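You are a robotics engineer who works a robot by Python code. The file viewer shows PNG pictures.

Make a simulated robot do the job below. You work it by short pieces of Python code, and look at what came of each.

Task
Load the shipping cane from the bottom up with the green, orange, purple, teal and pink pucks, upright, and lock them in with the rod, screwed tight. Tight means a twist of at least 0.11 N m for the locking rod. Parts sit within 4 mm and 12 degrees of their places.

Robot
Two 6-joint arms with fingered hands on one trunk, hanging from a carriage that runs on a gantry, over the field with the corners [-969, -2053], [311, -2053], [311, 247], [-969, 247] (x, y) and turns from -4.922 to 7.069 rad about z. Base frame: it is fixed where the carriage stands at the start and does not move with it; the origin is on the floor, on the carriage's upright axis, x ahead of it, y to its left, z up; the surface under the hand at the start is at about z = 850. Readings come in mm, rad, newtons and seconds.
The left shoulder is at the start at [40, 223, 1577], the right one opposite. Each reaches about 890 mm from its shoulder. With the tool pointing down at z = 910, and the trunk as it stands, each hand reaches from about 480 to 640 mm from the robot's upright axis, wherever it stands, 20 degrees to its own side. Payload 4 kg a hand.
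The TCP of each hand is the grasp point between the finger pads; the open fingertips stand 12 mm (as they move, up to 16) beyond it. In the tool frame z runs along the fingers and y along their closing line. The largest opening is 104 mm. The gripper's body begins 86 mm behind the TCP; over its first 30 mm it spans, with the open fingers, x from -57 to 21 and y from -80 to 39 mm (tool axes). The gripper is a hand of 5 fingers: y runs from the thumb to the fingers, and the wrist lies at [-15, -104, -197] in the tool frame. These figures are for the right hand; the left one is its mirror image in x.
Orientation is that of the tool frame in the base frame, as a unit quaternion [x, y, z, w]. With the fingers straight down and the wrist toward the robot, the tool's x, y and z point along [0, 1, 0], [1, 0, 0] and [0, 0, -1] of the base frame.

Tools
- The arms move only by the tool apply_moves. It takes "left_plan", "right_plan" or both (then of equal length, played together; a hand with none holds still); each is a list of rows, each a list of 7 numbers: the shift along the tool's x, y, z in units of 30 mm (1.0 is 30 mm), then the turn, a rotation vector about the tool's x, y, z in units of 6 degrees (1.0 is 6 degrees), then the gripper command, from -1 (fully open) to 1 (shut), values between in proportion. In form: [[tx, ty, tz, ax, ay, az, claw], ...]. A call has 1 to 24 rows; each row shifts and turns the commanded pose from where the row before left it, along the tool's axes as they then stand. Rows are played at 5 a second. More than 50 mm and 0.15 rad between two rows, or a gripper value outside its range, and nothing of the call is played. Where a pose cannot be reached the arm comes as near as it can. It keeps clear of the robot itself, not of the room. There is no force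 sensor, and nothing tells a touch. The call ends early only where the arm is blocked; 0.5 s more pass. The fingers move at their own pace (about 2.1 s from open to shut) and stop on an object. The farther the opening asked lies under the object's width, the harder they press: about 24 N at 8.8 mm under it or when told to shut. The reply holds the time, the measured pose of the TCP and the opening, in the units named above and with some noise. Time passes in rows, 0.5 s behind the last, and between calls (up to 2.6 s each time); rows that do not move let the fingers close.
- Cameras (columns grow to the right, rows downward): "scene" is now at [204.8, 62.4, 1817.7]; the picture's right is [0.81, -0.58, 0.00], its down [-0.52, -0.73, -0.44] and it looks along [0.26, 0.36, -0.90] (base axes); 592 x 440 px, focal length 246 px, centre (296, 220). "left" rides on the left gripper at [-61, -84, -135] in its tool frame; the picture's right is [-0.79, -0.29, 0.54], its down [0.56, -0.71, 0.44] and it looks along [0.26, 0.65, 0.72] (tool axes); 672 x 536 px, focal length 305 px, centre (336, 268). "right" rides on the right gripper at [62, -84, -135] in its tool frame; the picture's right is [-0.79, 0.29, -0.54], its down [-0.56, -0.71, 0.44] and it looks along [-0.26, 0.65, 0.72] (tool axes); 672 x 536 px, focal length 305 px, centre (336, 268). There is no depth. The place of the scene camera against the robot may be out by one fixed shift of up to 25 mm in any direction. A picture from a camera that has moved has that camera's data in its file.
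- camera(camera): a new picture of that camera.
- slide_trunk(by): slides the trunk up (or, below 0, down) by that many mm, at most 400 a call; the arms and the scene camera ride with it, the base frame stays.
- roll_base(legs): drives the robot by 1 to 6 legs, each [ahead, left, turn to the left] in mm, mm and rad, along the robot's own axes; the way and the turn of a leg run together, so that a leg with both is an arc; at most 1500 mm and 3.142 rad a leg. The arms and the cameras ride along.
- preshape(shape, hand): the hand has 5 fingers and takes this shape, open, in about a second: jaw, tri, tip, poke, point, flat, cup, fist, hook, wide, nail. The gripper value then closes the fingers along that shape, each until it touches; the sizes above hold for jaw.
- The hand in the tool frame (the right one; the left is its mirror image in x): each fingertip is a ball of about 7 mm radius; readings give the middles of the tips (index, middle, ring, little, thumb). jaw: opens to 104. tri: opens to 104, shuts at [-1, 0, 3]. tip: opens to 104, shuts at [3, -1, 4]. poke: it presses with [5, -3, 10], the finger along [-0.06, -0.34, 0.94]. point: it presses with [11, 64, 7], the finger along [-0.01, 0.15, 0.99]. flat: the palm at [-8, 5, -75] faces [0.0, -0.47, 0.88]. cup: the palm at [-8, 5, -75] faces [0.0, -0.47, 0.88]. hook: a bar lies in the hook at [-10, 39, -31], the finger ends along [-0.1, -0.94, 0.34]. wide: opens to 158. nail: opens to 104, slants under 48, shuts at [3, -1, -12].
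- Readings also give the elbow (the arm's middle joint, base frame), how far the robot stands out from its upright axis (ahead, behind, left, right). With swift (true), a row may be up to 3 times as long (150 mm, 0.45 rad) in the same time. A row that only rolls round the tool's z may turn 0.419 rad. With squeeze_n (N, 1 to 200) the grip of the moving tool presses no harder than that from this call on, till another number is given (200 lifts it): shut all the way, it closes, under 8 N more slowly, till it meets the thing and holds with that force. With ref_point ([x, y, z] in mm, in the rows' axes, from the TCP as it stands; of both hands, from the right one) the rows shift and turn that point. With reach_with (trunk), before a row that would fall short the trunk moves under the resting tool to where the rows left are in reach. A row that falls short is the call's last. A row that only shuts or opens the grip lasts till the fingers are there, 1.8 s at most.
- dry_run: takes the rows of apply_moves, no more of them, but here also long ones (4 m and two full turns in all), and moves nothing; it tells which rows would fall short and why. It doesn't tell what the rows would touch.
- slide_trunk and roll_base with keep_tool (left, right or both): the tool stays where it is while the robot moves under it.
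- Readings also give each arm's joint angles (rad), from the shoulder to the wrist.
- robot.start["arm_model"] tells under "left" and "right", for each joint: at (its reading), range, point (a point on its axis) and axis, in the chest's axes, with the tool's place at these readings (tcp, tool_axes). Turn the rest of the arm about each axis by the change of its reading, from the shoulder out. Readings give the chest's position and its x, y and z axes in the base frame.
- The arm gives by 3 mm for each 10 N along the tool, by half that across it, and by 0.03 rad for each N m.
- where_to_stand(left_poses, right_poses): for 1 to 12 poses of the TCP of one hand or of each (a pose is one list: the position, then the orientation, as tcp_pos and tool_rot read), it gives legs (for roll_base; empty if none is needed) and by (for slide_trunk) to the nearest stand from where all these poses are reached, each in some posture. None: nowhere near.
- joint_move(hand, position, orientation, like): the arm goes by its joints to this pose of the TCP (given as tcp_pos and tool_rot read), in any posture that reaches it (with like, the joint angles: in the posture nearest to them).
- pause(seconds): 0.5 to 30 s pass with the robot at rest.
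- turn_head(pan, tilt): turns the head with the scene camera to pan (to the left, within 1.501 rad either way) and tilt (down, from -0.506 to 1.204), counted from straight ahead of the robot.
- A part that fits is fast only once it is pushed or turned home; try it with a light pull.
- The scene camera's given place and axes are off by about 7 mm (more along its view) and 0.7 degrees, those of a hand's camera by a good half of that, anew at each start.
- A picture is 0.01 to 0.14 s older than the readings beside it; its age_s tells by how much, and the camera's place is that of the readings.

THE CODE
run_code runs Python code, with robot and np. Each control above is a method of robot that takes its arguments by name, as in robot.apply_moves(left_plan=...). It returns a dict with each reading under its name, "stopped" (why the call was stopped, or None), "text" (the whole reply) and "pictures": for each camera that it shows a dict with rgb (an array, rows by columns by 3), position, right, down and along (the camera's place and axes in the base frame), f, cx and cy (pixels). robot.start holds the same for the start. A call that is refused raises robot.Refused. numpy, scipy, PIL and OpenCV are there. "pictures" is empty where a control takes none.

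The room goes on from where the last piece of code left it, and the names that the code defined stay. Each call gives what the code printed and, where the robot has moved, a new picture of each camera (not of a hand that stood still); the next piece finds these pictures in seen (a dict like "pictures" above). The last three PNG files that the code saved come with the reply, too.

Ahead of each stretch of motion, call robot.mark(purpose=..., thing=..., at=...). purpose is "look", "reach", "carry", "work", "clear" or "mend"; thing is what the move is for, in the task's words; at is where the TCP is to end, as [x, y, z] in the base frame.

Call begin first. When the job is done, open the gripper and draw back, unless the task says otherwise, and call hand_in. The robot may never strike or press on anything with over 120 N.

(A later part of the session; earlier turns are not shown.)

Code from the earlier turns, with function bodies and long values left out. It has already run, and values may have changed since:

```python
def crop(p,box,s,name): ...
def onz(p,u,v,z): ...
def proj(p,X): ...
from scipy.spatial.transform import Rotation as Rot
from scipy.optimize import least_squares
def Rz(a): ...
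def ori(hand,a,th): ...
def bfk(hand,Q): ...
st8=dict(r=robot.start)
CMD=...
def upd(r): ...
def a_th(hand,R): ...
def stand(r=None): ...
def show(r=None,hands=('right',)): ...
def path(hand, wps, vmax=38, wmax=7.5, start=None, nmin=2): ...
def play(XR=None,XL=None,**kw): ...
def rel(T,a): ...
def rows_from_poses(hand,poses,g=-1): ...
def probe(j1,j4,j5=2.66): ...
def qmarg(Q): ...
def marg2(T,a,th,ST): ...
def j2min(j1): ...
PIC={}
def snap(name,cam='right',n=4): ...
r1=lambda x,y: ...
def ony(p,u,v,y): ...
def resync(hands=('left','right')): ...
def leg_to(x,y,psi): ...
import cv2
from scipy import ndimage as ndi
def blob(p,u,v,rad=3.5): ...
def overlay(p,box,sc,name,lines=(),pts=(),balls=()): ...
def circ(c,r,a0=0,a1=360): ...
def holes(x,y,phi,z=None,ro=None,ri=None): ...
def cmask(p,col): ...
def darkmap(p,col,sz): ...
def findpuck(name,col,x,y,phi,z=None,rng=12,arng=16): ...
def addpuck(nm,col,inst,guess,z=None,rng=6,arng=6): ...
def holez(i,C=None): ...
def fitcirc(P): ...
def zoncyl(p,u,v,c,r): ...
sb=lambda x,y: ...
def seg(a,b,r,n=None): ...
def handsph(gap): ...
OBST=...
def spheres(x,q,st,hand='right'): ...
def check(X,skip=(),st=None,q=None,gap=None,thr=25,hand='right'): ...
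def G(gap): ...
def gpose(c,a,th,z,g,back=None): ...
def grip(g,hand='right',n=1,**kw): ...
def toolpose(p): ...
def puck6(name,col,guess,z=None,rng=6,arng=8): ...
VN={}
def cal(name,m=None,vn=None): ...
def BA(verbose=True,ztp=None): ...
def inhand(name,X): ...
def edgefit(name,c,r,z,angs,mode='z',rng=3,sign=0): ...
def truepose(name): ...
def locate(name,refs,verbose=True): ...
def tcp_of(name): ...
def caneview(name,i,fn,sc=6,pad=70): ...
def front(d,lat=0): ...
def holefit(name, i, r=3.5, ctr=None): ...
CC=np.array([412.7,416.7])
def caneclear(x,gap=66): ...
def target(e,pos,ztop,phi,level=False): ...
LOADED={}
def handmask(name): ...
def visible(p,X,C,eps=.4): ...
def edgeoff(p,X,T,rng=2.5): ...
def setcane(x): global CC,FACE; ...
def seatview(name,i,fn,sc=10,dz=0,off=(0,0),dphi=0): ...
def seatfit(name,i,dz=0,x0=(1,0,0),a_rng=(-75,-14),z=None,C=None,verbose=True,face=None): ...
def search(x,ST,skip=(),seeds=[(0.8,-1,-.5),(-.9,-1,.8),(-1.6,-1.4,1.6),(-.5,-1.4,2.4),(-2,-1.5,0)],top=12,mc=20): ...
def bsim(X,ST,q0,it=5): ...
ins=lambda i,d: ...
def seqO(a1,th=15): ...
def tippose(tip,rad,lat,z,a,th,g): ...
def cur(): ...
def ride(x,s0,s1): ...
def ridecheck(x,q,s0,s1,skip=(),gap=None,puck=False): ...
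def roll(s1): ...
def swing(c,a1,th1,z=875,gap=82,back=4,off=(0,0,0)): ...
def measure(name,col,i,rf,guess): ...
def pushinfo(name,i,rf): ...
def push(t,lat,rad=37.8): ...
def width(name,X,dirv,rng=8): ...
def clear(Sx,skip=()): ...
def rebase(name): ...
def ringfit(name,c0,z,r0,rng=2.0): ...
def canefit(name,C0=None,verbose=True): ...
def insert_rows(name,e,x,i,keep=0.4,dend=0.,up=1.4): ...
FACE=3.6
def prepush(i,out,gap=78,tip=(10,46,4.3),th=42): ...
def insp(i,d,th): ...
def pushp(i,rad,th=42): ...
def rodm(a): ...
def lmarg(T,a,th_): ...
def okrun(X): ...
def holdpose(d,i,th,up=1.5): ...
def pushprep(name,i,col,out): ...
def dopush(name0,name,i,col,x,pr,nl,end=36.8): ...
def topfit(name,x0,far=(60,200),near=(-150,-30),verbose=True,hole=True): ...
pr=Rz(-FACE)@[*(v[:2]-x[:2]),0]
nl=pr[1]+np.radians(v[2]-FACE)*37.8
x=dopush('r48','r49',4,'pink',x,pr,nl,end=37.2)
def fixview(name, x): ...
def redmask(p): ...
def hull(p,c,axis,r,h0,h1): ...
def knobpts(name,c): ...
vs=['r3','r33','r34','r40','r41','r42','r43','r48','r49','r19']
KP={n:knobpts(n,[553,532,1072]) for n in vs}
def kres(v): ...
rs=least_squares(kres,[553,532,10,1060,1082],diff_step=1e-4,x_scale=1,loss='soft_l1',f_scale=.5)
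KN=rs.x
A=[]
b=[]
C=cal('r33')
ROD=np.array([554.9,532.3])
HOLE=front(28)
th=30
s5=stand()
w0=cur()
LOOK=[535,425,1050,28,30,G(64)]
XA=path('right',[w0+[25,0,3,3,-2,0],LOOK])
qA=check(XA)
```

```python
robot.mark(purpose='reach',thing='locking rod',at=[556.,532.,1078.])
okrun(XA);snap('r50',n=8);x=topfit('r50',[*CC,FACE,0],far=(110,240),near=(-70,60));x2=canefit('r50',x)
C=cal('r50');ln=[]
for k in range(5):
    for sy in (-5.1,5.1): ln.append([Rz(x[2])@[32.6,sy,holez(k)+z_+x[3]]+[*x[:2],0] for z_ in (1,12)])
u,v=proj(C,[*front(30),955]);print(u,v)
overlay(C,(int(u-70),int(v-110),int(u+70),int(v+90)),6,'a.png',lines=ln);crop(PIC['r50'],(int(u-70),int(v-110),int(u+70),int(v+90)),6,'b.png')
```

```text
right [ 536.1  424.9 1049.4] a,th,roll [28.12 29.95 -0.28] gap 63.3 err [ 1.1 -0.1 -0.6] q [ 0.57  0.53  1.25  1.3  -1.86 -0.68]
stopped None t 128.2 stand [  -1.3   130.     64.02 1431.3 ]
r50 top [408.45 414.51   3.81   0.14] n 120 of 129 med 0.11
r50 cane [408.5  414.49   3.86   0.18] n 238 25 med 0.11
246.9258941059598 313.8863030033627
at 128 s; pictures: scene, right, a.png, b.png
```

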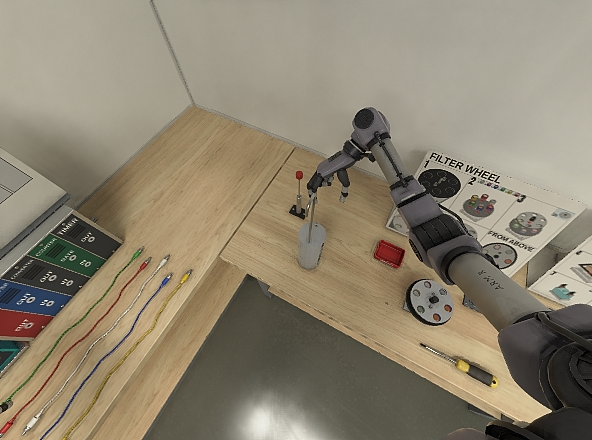

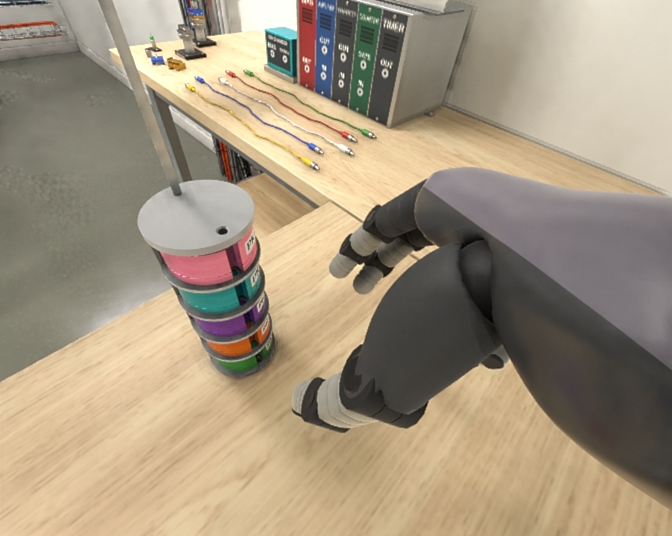

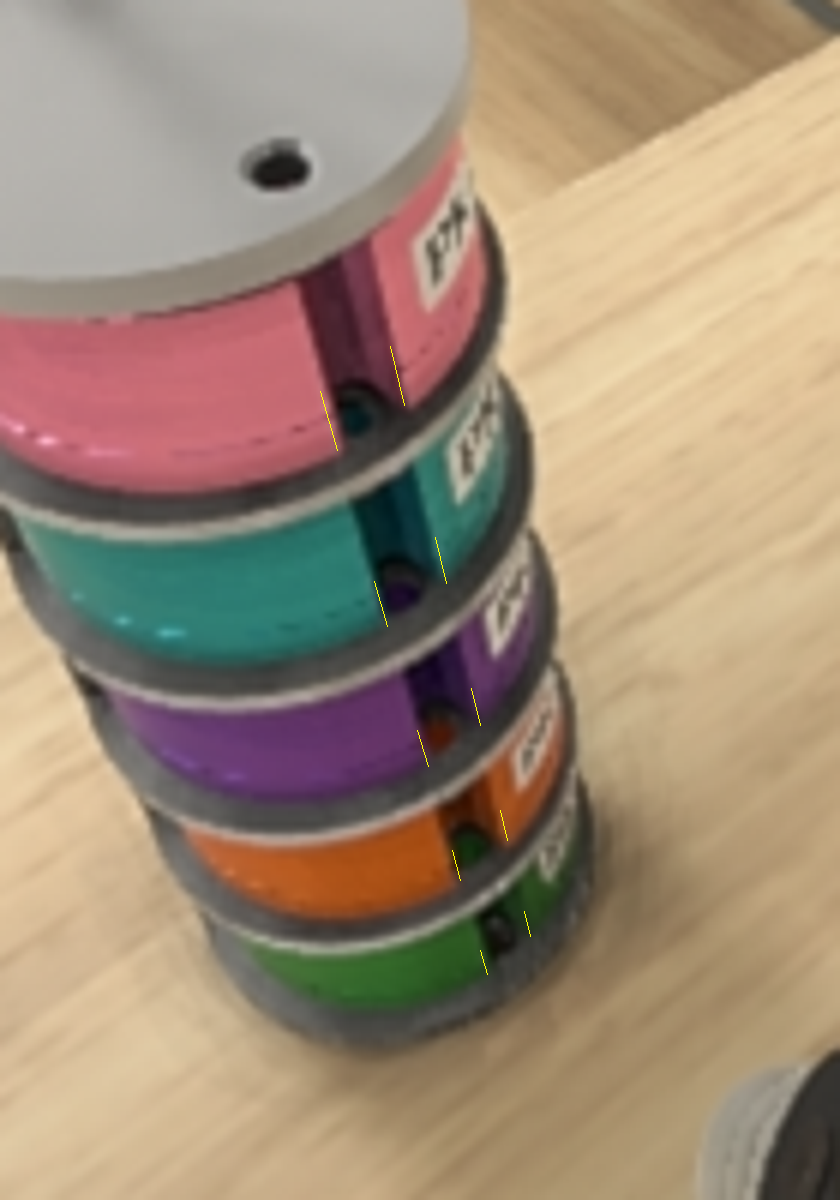

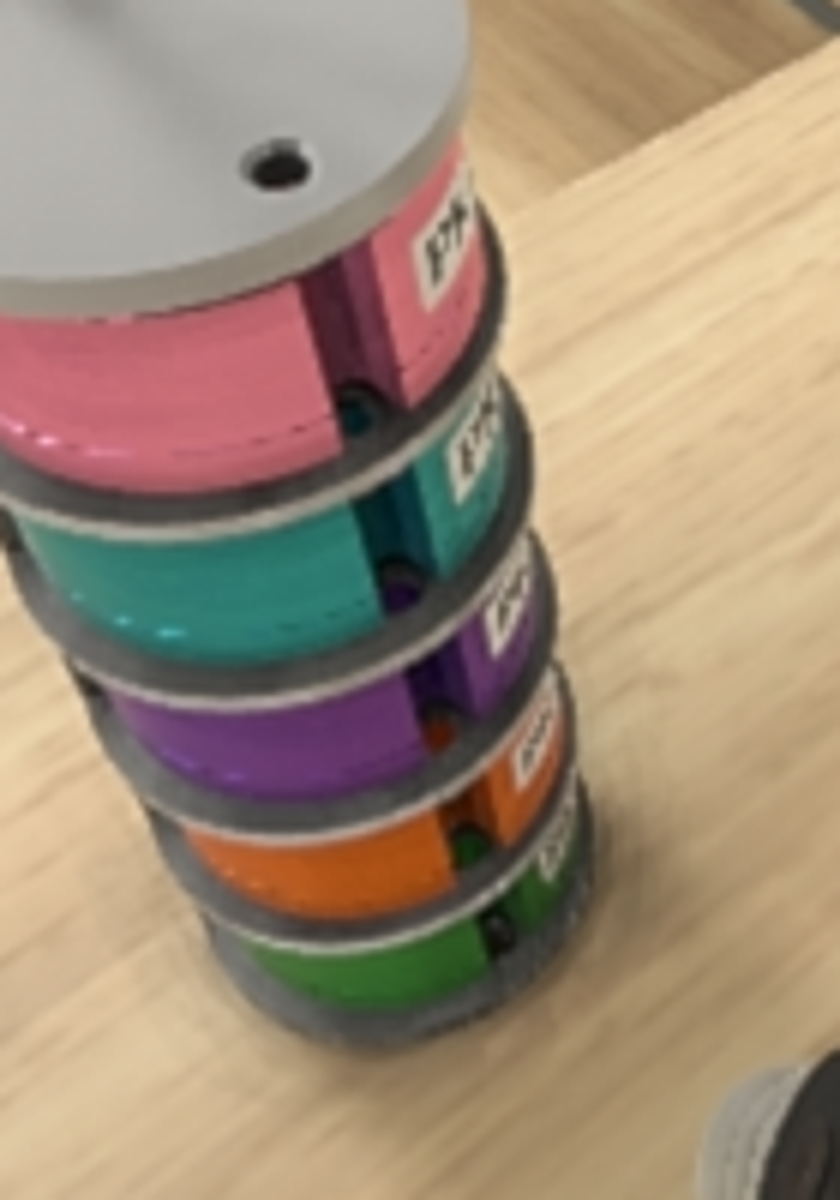

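```python
fixview('r50',x2);rebase('r50')
xr=np.array(gpose(ROD,-5,30,1078,G(46),1.3));XB=path('right',[[548,490,1108,10,30,G(50)],[xr[0],xr[1]-3,1102,-5,30,G(46)],xr]);check(XB)
okrun(XB);snap('r51');p,R=tcp_of('r51');print(p,np.array(a_th('right',R)),xr,st8['r']['right_fingertips'])
C=cal('r51');overlay(C,(270,240,410,420),7,'a.png',lines=[circ([*ROD,z],10.5) for z in (1065,1083)],balls=[(p+R@t_,7) for t_ in np.array(st8['r']['right_fingertips'])[[0,1,4]]])
```

```text
7 rows ikerr 0.0 margin 0.17 at 0 dq 0.13 {'h:rod': (9, 3)} qend [ 0.62  0.44  1.29  1.07 -1.5  -0.21]
right [ 557.5  533.3 1078.3] a,th,roll [-4.81 30.17  0.25] gap 46.1 err [1.3  1.11 0.3 ] q [ 0.62  0.44  1.28  1.07 -1.49 -0.21]
stopped None t 129.9 stand [  -1.3   130.1    64.02 1431.3 ]
[ 556.1   533.86 1077.47] [-4.92 30.17  0.37] [ 556.2   532.19 1078.     -5.     30.      0.12] [[7.9, 30.0, 4.0], [-10.9, 30.2, 4.1], [-26.5, -6.8, -55.1], [-42.7, -9.3, -61.6], [-0.1, -30.9, 3.6]]
at 130 s; pictures: scene, right, a.png
```

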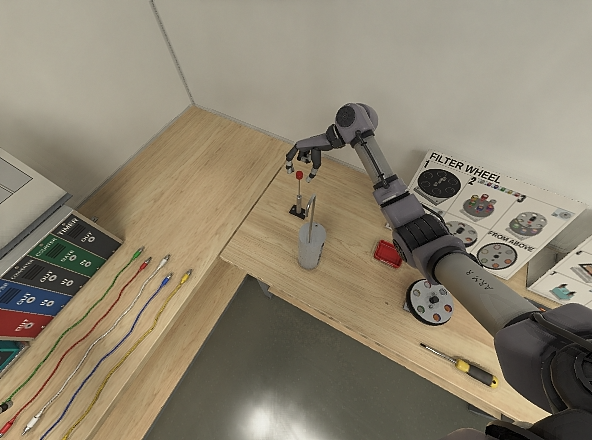

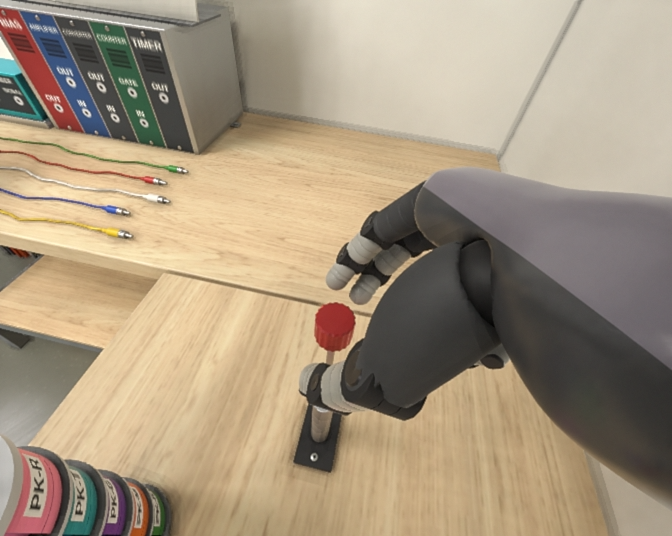

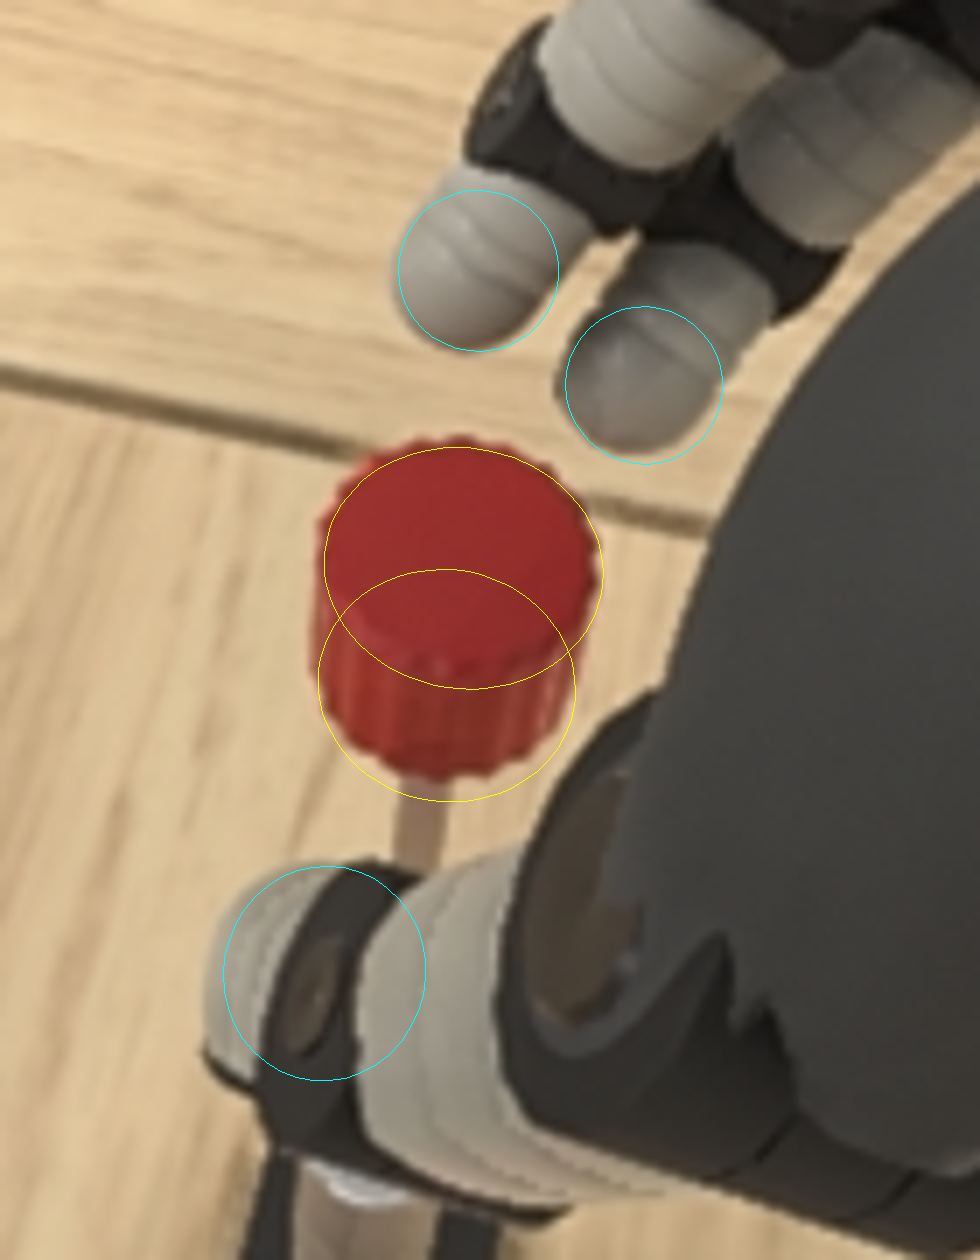

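```python
r=grip(1.0,squeeze_n=10);show(r);print(r['right_fingertips']);snap('r52');p,R=tcp_of('r52');print(p,np.array(a_th('right',R)))
C=cal('r52');overlay(C,(270,260,410,480),5,'a.png',lines=[circ([*ROD,z],10.5) for z in (1065,1083)]+[circ([*ROD,958],8)],balls=[(p+R@t_,7) for t_ in np.array(st8['r']['right_fingertips'])[[0,1,4]]])
```

```text
right [ 557.5  533.2 1078.7] a,th,roll [-4.73 29.95  0.4 ] gap 16.3 err [1.3  1.01 0.7 ] q [ 0.62  0.44  1.28  1.07 -1.5  -0.21]
stopped None t 131.6 stand [  -1.3   130.     64.02 1431.3 ]
[[7.4, 14.0, 3.2], [-9.7, 12.8, 4.0], [-26.5, -6.8, -55.1], [-42.7, -9.3, -61.6], [0.1, -20.5, 3.4]]
[ 556.14  533.7  1077.79] [-4.88 30.09  0.39]
at 132 s; pictures: scene, right, a.png
```

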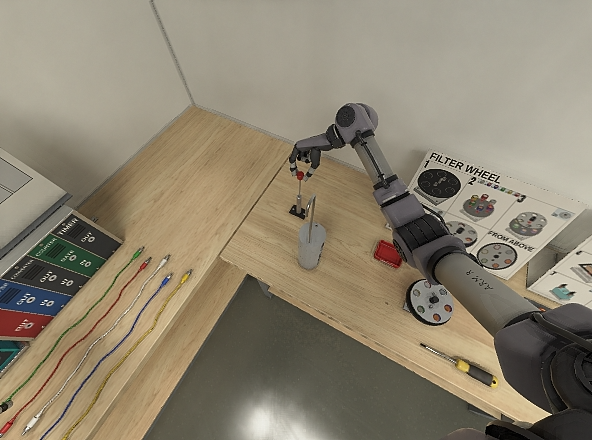

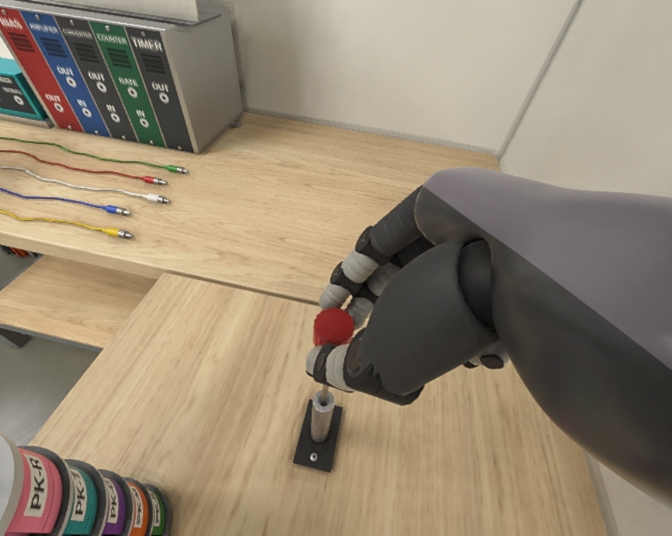

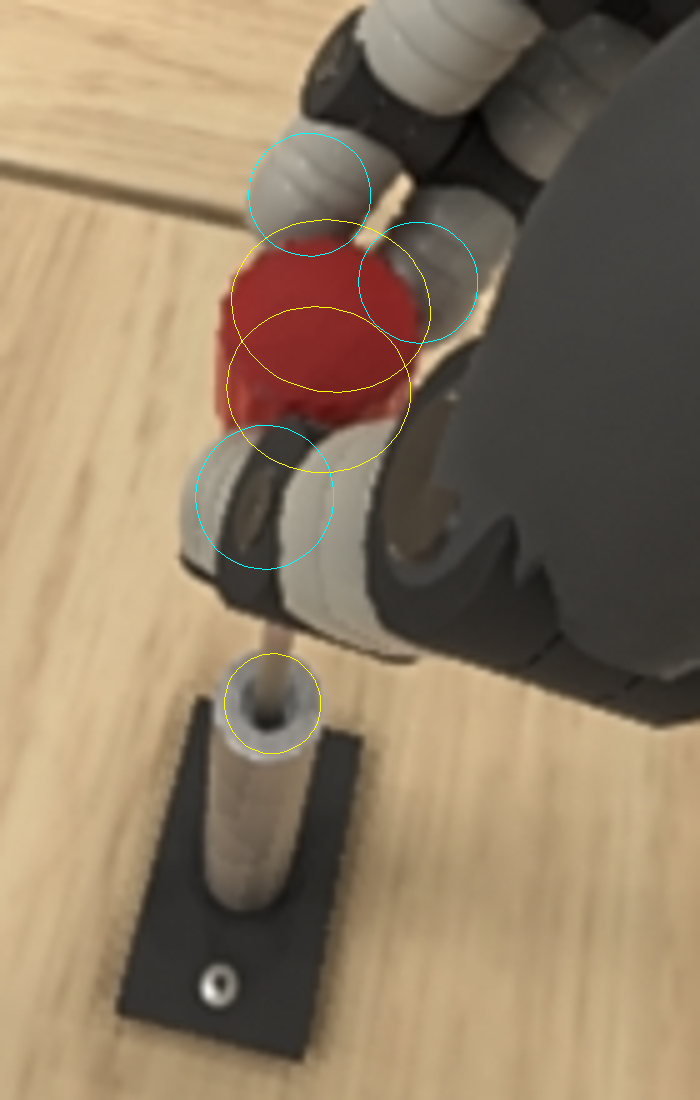

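```python
robot.mark(purpose='carry',thing='locking rod',at=[*map(float,HOLE),1082.])
sA=stand();c0=cur();r=upd(robot.slide_trunk(by=150));x1=ride(c0,sA,stand());CMD['right']=[x1[:3],ori('right',*x1[3:5]),x1[5]];resync(['left']);show(r);print(r['right_fingertips'])
snap('r53');snap('s53','scene',6);p,R=tcp_of('r53');print(p,np.array(a_th('right',R)))
crop(PIC['r53'],(270,280,390,500),6,'a.png');crop(PIC['s53'],(270,150,350,260),9,'b.png')
```

```text
right [ 557.7  533.6 1225.5] a,th,roll [-4.78 30.05  0.14] gap 15.0 err [ 1.8   1.71 -2.6 ] q [ 0.62  0.44  1.28  1.07 -1.49 -0.22]
stopped None t 133.9 stand [  -1.6   129.7    64.02 1581.4 ]
[[6.9, 11.3, 3.8], [-9.5, 11.7, 3.3], [-27.0, -3.9, -65.6], [-42.3, -7.6, -70.5], [0.2, -18.1, 2.8]]
[ 557.56  533.46 1226.15] [-4.84 30.09  0.3 ]
at 134 s; pictures: scene, right, left, a.png, b.png
```

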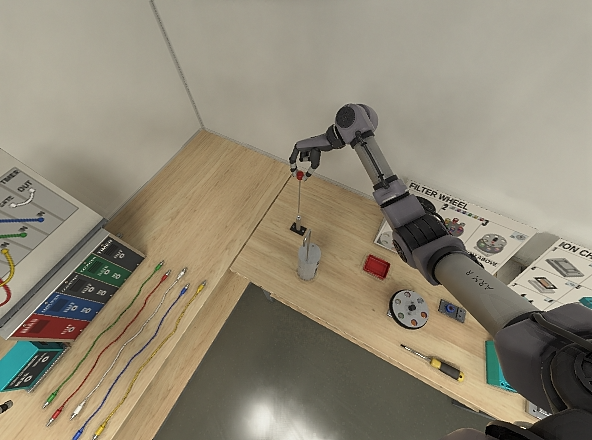

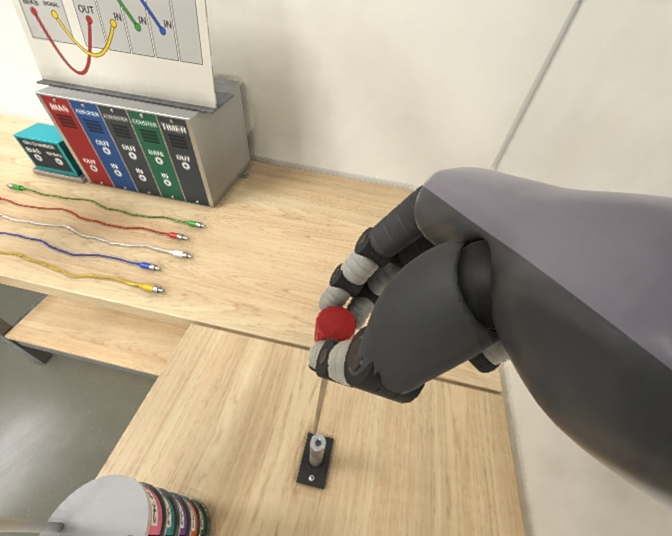

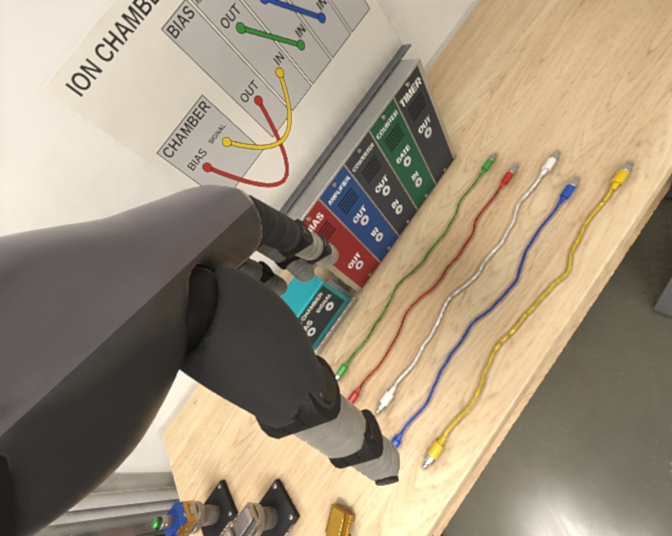

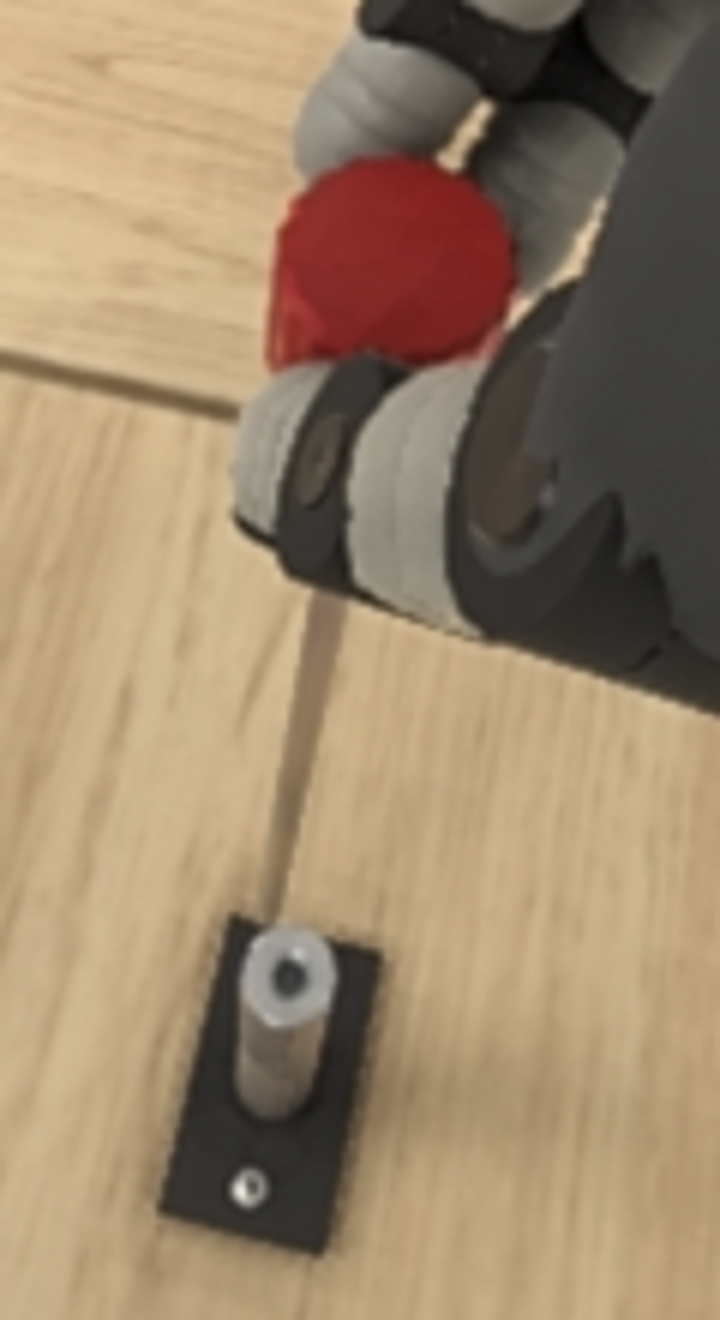

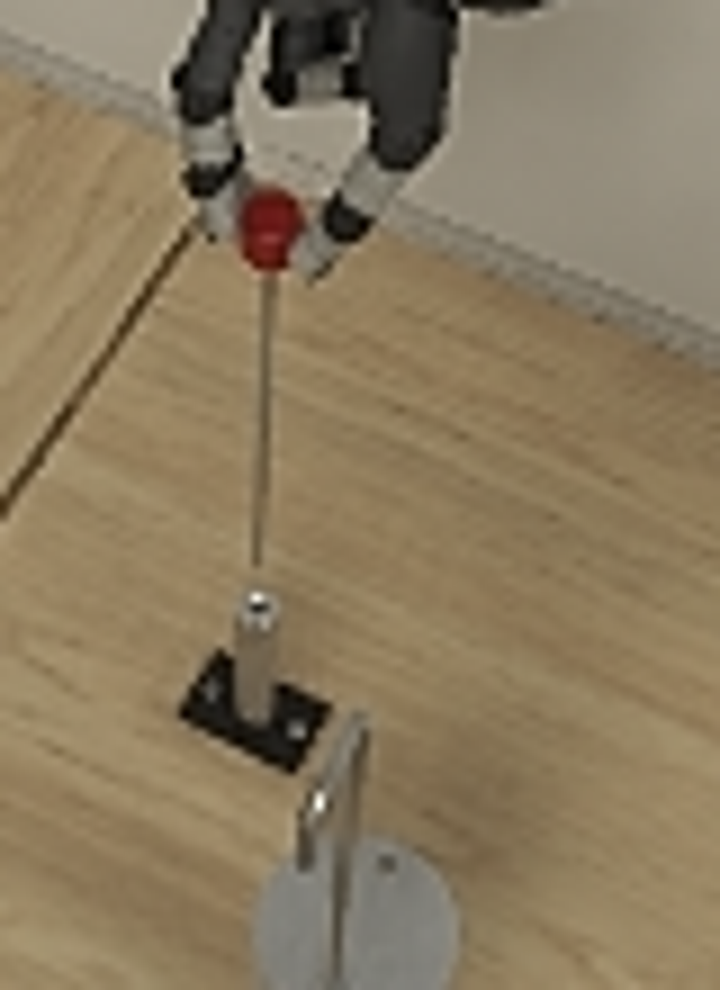

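```python
rebase('r53');C=cal('r53');p,R=tcp_of('r53')
kt=onz(C,270+396/6,280+258/6,p[2]+5.2);tp=onz(C,270+272/6,280+935/6,p[2]-222);print('knob top',kt-p,'tip',tp-p)
w0=cur();off=(kt-p)[:2]
w=np.array([*(HOLE-off),1293,-5,30,1])
X=path('right',[[545,520,1275,-5,30,1],[470,450,1297,-5,30,1],w],vmax=32);check(X,gap=20,skip=['rod']);print(X[:,:3])
okrun(X);snap('r54',n=8);snap('s54','scene',10)
crop(PIC['r54'],(260,280,380,500),6,'a.png')
u,v=proj(cal('s54',np.zeros(6),VN['s3']),[*HOLE,1150]);print(u,v);crop(PIC['s54'],(int(u-35),int(v-60),int(u+35),int(v+50)),10,'b.png')
```

```text
knob top [-1.07 -2.9   5.2 ] tip [  -5.21   -6.04 -222.  ]
8 rows ikerr 0.0 margin 0.36 at 7 dq 0.17 {} qend [ 0.12  0.76  2.15  1.27 -1.36  0.33]
[[ 556.21  531.78 1238.86]
 [ 549.79  524.95 1266.21]
 [ 531.51  506.83 1284.03]
 [ 508.66  485.53 1291.86]
 [ 485.15  463.91 1296.1 ]
 [ 461.43  442.14 1296.73]
 [ 443.89  426.18 1294.54]
 [ 436.71  419.68 1293.  ]]
right [ 435.7  421.1 1295.4] a,th,roll [-5.   29.78 -0.38] gap 15.2 err [-1.01  1.42  2.4 ] q [ 0.13  0.76  2.16  1.27 -1.37  0.34]
stopped None t 135.9 stand [  -1.6   129.6    64.02 1581.5 ]
314.4092230802494 235.34630658389918
at 136 s; pictures: scene, right, a.png, b.png
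```

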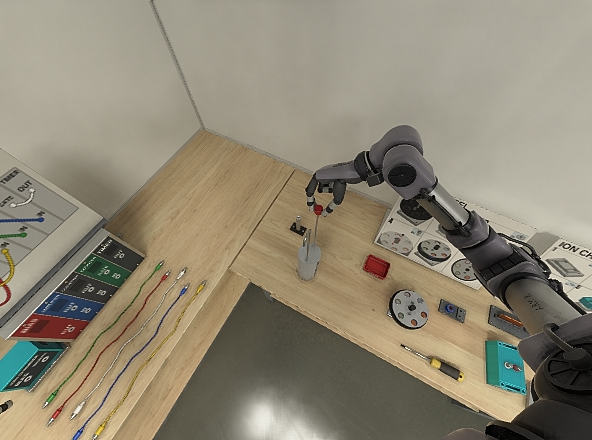

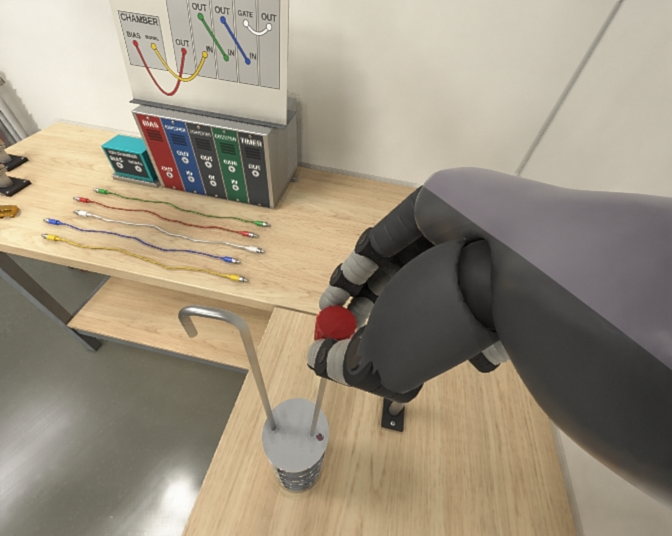

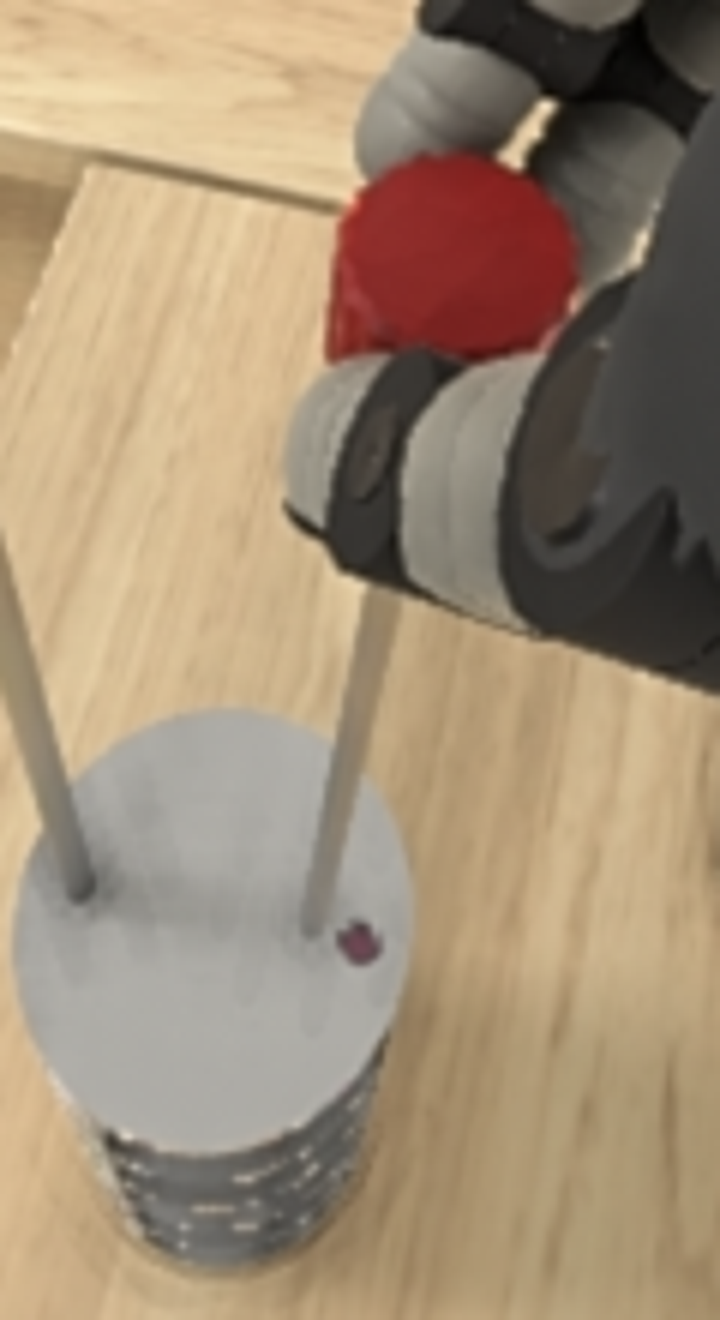

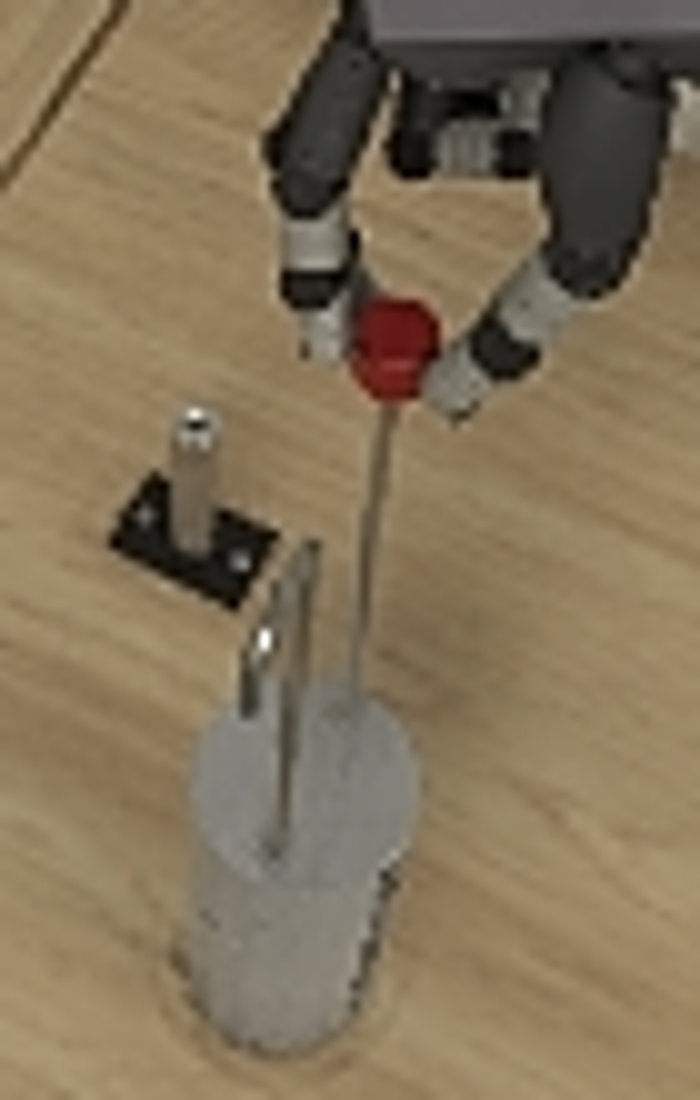

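```python
def shaftline(name,uv0,uv1,n=14,half=5):
    # centre line of a thin dark or coloured rod between two pixels
    g=PIC[name]['rgb'].astype(float);uv0,uv1=np.array(uv0),np.array(uv1);t=(uv1-uv0)/np.linalg.norm(uv1-uv0);nn=np.array([-t[1],t[0]]);ds=np.arange(-half,half+.01,.1);out=[]
    for k in np.linspace(0,1,n):
        c=uv0+(uv1-uv0)*k;pr=np.mean([np.stack([ndi.map_coordinates(g[...,ch],[(c+t*j+ds[:,None]*nn)[:,1]-.5,(c+t*j+ds[:,None]*nn)[:,0]-.5],order=1) for ch in range(3)],1) for j in (-1,0,1)],0)
        bg=pr[:6].mean(0)+np.outer(np.linspace(0,1,len(ds)),pr[-6:].mean(0)-pr[:6].mean(0));w=np.linalg.norm(pr-bg,axis=1);w=np.clip(w-.3*w.max(),0,.35*w.max());out.append(c+nn*(w*ds).sum()/w.sum())
    return np.array(out)
def knobtop(name,guess,z):
    p=cal(name);t=np.radians(np.arange(-20,200,6)+a_th('right',tcp_of(name)[1])[0]);u=np.c_[np.cos(t),np.sin(t),0*t];tg=np.c_[-np.sin(t),np.cos(t),0*t];x=np.array([*guess[:2],10.6])
    W=lambda x:u*x[2]+[x[0],x[1],z]
    for it in range(3):
        q,n,sg=edgeoff(p,W(x),tg,2.5 if it==0 else 1.5);x=least_squares(lambda y:np.r_[((proj(p,W(y))-q)*n).sum(1)/.5,(y[2]-10.6)/.1],x,loss='soft_l1').x
    return x
x=topfit('r54',[*CC,FACE,0],far=(0,360),near=(-120,-60));p,R=tcp_of('r54');print(p,np.array(a_th('right',R)))
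C=cal('r54');hz=holez(5)+x[3];hole=np.array([*(x[:2]+(Rz(x[2])@[28,0,0])[:2]),hz]);print('hole',hole,proj(C,hole),(260+358/6,280+942/6))
kt=knobtop('r54',onz(C,260+457/6,280+255/6,p[2]+5.2),p[2]+5.2);print('knob',kt,kt[:2]-p[:2])
LH_=shaftline('r54',(260+378/6,280+620/6),(260+355/6,280+735/6),6,6);LH2=shaftline('r54',(260+338/6,280+820/6),(260+318/6,280+905/6),6,5);LH_=np.r_[LH_,LH2]
b0=(279,175);sp=lambda a,b:(b0[0]+a/10,b0[1]+b/10)
LS_=shaftline('s54',sp(386,430),sp(357,670),12,2.5)
refsS=[(hole,sp(341,714)),([*x[:2],hz],sp(308,783)),([*kt[:2],p[2]+5.2-9],sp(396,349)),([*ROD,958],sp(198,427)),([*(x[:2]+(Rz(x[2])@[-26,0,0])[:2]),hz],sp(275,852))]
rs=least_squares(lambda v:np.r_[np.concatenate([proj(cal('s54',np.zeros(6),v),X_)-uv for X_,uv in refsS])/.25,(v-VN['s3'])/[5,5,5,.3,.3,.3]],VN['s3']);VN['s54']=rs.x;print(rs.x,rs.fun[:10]*.25)
def linedist(p,A,B,uv):
    a,b=proj(p,A),proj(p,B);t=(b-a)/np.linalg.norm(b-a);return (uv-a)@[-t[1],t[0]]
K=np.array([*kt[:2],p[2]+5.2]);Cs=cal('s54')
def rodres(v,useS=1):
    return np.r_[linedist(C,K,v,LH_)/.3,(proj(C,v)-[260+314/6,280+930/6])/.5,useS*linedist(Cs,K,v,LS_)/.3,useS*(proj(Cs,v)-sp(352,708))/.7,(np.linalg.norm(v-K)-227)/4]
rs=least_squares(rodres,hole+[-6,-3,15]);T=rs.x;print('tip',T,'rel hole',T-hole,'L',np.linalg.norm(T-K),'tilt',np.degrees((T-K)[:2]/227),rs.fun.round(1))
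rs=least_squares(lambda v:rodres(v,0),hole+[-6,-3,15]);print('hand only',rs.x-hole)
crop(PIC['r54'],(300,415,335,450),24,'a.png')
```

```text
r54 top [409.39 415.01   4.16   2.29] n 134 of 150 med 0.2
[ 436.6   420.78 1296.68] [-5.05 29.89 -0.19]
hole [ 437.32  417.04 1057.17] [320.46 436.59] (319.6666666666667, 437.0)
knob [435.61 418.04  10.67] [-0.99 -2.74]
[-8.39 -9.45 14.08  0.7   0.19  0.3 ] [ 0.03 -0.57  0.07 -0.1  -0.13  0.54 -0.22 -0.    0.26  0.04]
tip [ 428.38  411.81 1079.05] rel hole [-8.94 -5.23 21.87] L 223.0422769487762 tilt [-1.82 -1.57] [ 0.   0.2 -0.2 -0.4 -0.1  0.1  0.5  0.1  0.3  0.1  0.  -0.1 -0.8  0.
 -0.2  0.3 -0.  -0.1  0.9  0.7  0.6 -0.1 -0.7 -1.   0.  -0.1 -0.6  0.7
 -1. ]
hand only [-9.09 -4.28 17.89]
at 136 s; pictures: a.png
```

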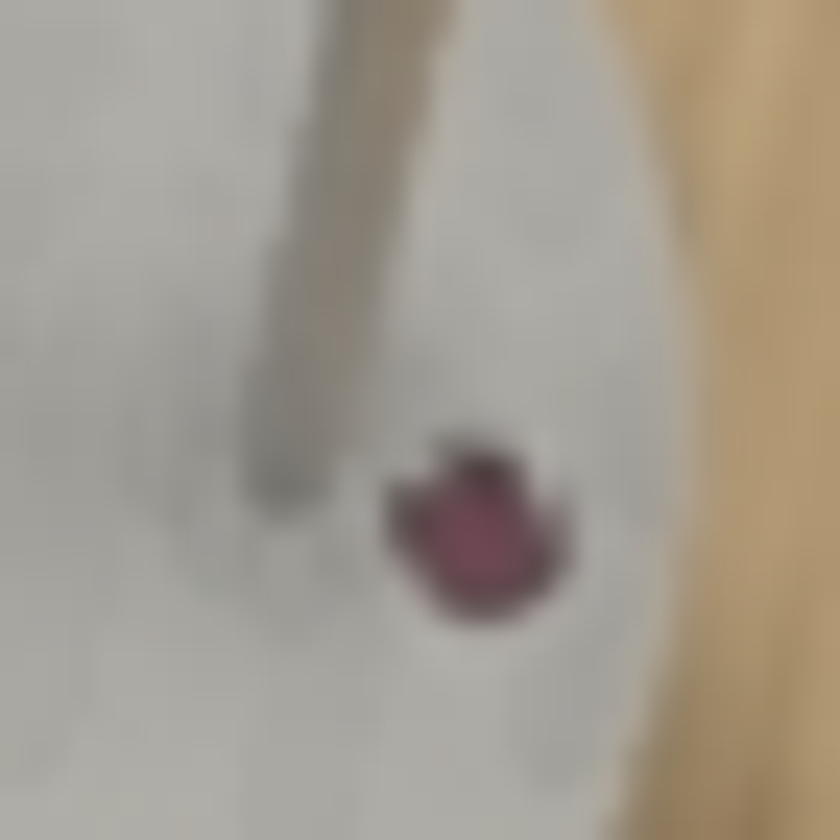

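```python
def playP(poses,g,hand='right',**kw):
    gs=[g]*len(poses) if np.isscalar(g) else g
    rows=rows_from_poses(hand,poses);rows=[r_[:6]+[float(g_)] for r_,g_ in zip(rows,gs)]
    r=upd(robot.apply_moves(**{hand+'_plan':rows},**kw));CMD[hand]=[np.array(poses[-1][0]),poses[-1][1],gs[-1]]
    if r['stopped']: print('STOPPED',r['text'])
    return r
def blend(P0_,P1_,ks):
    rv=Rot.from_matrix(P1_[1]@P0_[1].T).as_rotvec();return [(P0_[0]+(P1_[0]-P0_[0])*k,Rot.from_rotvec(rv*k).as_matrix()@P0_[1]) for k in ks]
def plumb(p,R,K,T,Tnew):
    d=(T-K)/np.linalg.norm(T-K);ax=np.cross(d,[0,0,-1]);Q=Rot.from_rotvec(ax).as_matrix();return Tnew+Q@(p-T),Q@R
hole=onz(C,320.0,437.0,hz);T=T+[0,.3,-1.2]
CMD['right']=[p,R,1.];P1=plumb(p,R,K,T,hole+[0,0,9]);print(P1[0]-p,np.array(a_th('right',P1[1])))
r=playP(blend((p,R),P1,(.3,.75,1)),1.);show(r);print(r['right_fingertips'])
snap('r55',n=8);snap('s55','scene',10);crop(PIC['r55'],(300,415,335,450),24,'a.png');crop(PIC['s55'],(279,175,349,285),10,'b.png')
```

```text
[  1.51  -1.34 -11.37] [-5.03 28.19  1.48]
right [ 437.2  418.3 1283. ] a,th,roll [-4.89 28.43  1.12] gap 15.2 err [-0.9  -1.14 -2.31] q [ 0.08  0.77  2.17  1.24 -1.32  0.3 ]
stopped None t 136.8 stand [  -1.6   129.6    64.02 1581.5 ]
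[[6.9, 11.3, 3.8], [-9.5, 11.7, 3.3], [-27.0, -3.9, -65.6], [-42.3, -7.6, -70.5], [1.3, -18.3, 2.4]]
at 137 s; pictures: scene, right, a.png, b.png
```

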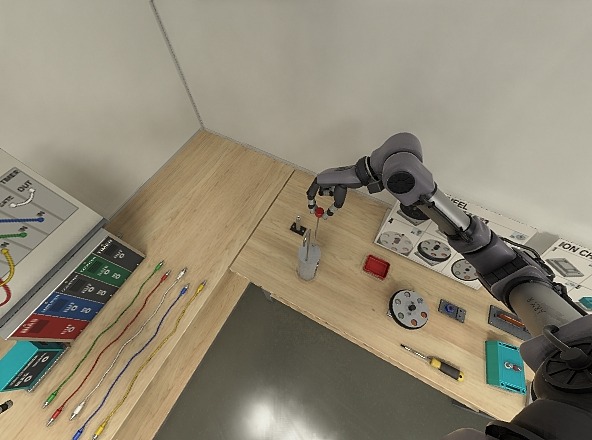

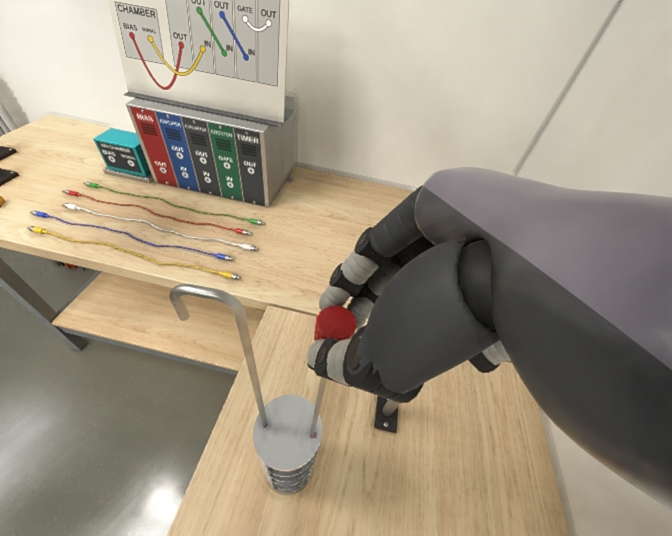

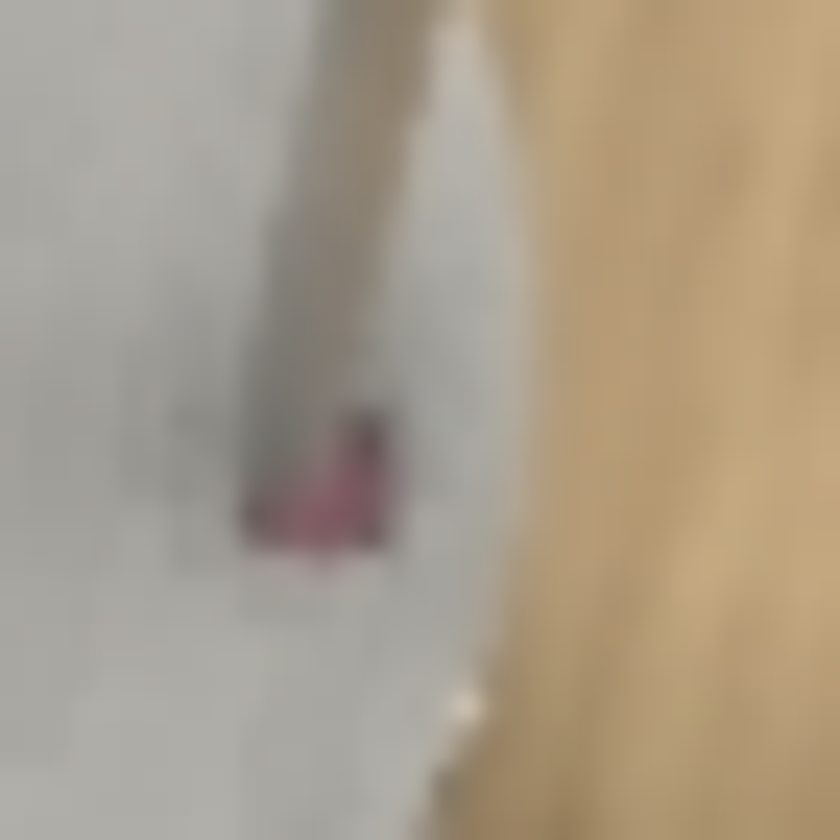

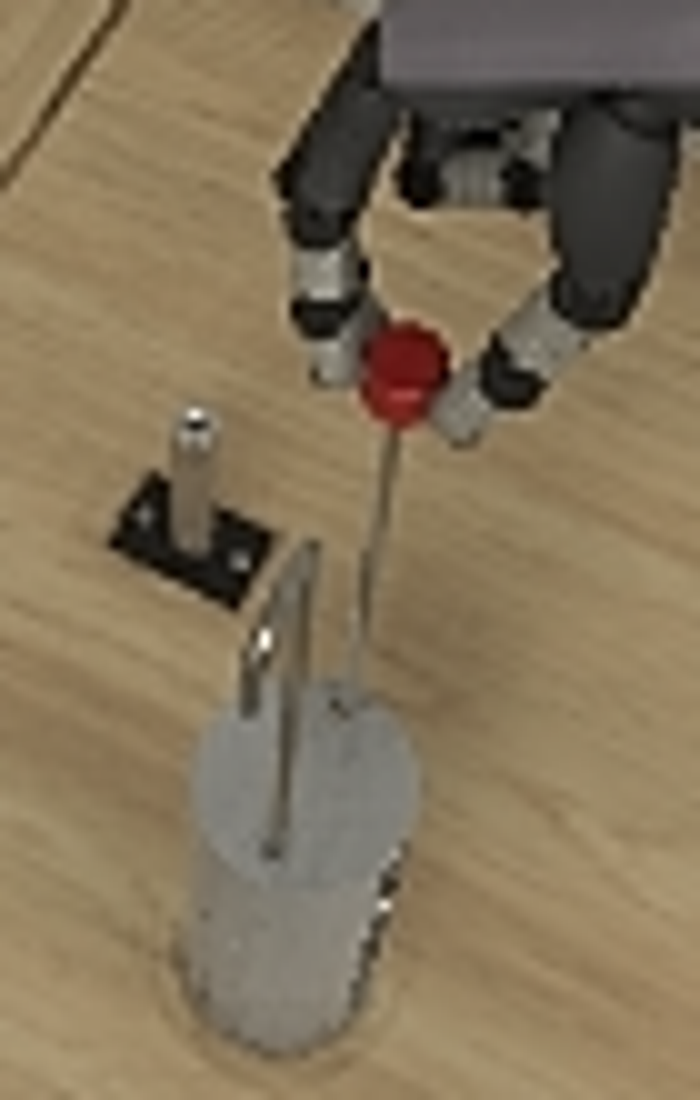

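```python
T_in=R.T@(T-p);K_in=R.T@(K-p)
def rodstate(nm,ns,holepx=None):
    x=topfit(nm,[*CC,FACE,0],far=(40,320),near=(-120,-60),hole=False);p,R=tcp_of(nm);C=cal(nm);hz=holez(5)+x[3]
    hole=np.array([*(x[:2]+(Rz(3.8)@[28,0,0])[:2]),hz]);print('hole px by rim',proj(C,hole),holepx)
    K_,T_=p+R@K_in,p+R@T_in;print('tcp',p,np.array(a_th('right',R)),'tip rel',T_-hole,'knob rel',K_-hole)
    if holepx is not None: print('tip rel (px hole)',T_-onz(C,*holepx,hz))
    return x,p,R,C,hole,K_,T_
x,p,R,C,hole,K,T=rodstate('r55','s55',(313.25,434.9))
a,b=proj(C,K+(T-K)*.45),proj(C,K+(T-K)*.9);L2=shaftline('r55',a,b,8,5);print('line off px',linedist(C,K,T,L2))
x54=rodstate('r54','s54',(320.,437.))[0]
VN['s55']=VN['s54'];Cs=cal('s55');dw=np.r_[x54[:2]-x[:2],x54[3]-x[3]]
a,b=proj(Cs,K+dw+(T-K)*.25),proj(Cs,K+dw+(T-K)*.85);L3=shaftline('s55',a,b,10,2.5);print('scene line off px',linedist(Cs,K+dw,T+dw,L3))
```

```text
r55 top [409.66 413.24   3.75   4.  ] n 93 of 100 med 0.19
hole px by rim [314.07 434.7 ] (313.25, 434.9)
tcp [ 437.81  416.86 1282.65] [-5.05 28.46  1.26] tip rel [-2.07 -1.89  4.65] knob rel [ -0.92  -1.1  228.88]
tip rel (px hole) [-1.3  -1.51  4.65]
line off px [0.3  0.32 0.31 0.41 0.46 0.23 0.3  0.1 ]
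r54 top [409.82 414.65   3.75   3.89] n 93 of 100 med 0.19
hole px by rim [320.78 436.87] (320.0, 437.0)
tcp [ 436.6   420.78 1296.68] [-5.05 29.89 -0.19] tip rel [-9.37 -4.39 19.07] knob rel [ -2.15   1.53 243.11]
tip rel (px hole) [-8.59 -4.11 19.07]
scene line off px [-0.19 -0.2  -0.35 -0.31  0.2   0.19 -0.09  0.03  0.12  0.1 ]
at 137 s; pictures: none, as the robot has not moved
```

```python
CMD['right']=[p,R,1.];P1=plumb(p,R,K,T,T+[1.4,1.9,-4]);print(P1[0]-p,np.array(a_th('right',P1[1])))
r=playP(blend((p,R),P1,(.6,1)),1.);show(r)
snap('r56',n=8);snap('s56','scene',10);crop(PIC['r56'],(300,415,335,450),24,'a.png');crop(PIC['s56'],(299,225,329,260),24,'b.png')
x,p,R,C,hole,K,T=rodstate('r56','s56')
```

```text
[ 0.28  1.13 -3.98] [-5.04 28.19  1.48]
right [ 438.1  419.6 1278.8] a,th,roll [-4.83 27.97  1.39] gap 15.2 err [0.02 1.61 0.13] q [ 0.08  0.75  2.16  1.22 -1.33  0.29]
stopped None t 137.4 stand [  -1.6   129.6    64.02 1581.5 ]
r56 top [409.9  413.51   3.75   4.76] n 92 of 100 med 0.2
hole px by rim [311.53 435.87] None
tcp [ 438.57  419.28 1279.53] [-5.09 28.01  1.42] tip rel [0.23 0.76 0.75] knob rel [ -0.44   1.05 224.98]
at 137 s; pictures: scene, right, a.png, b.png
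```

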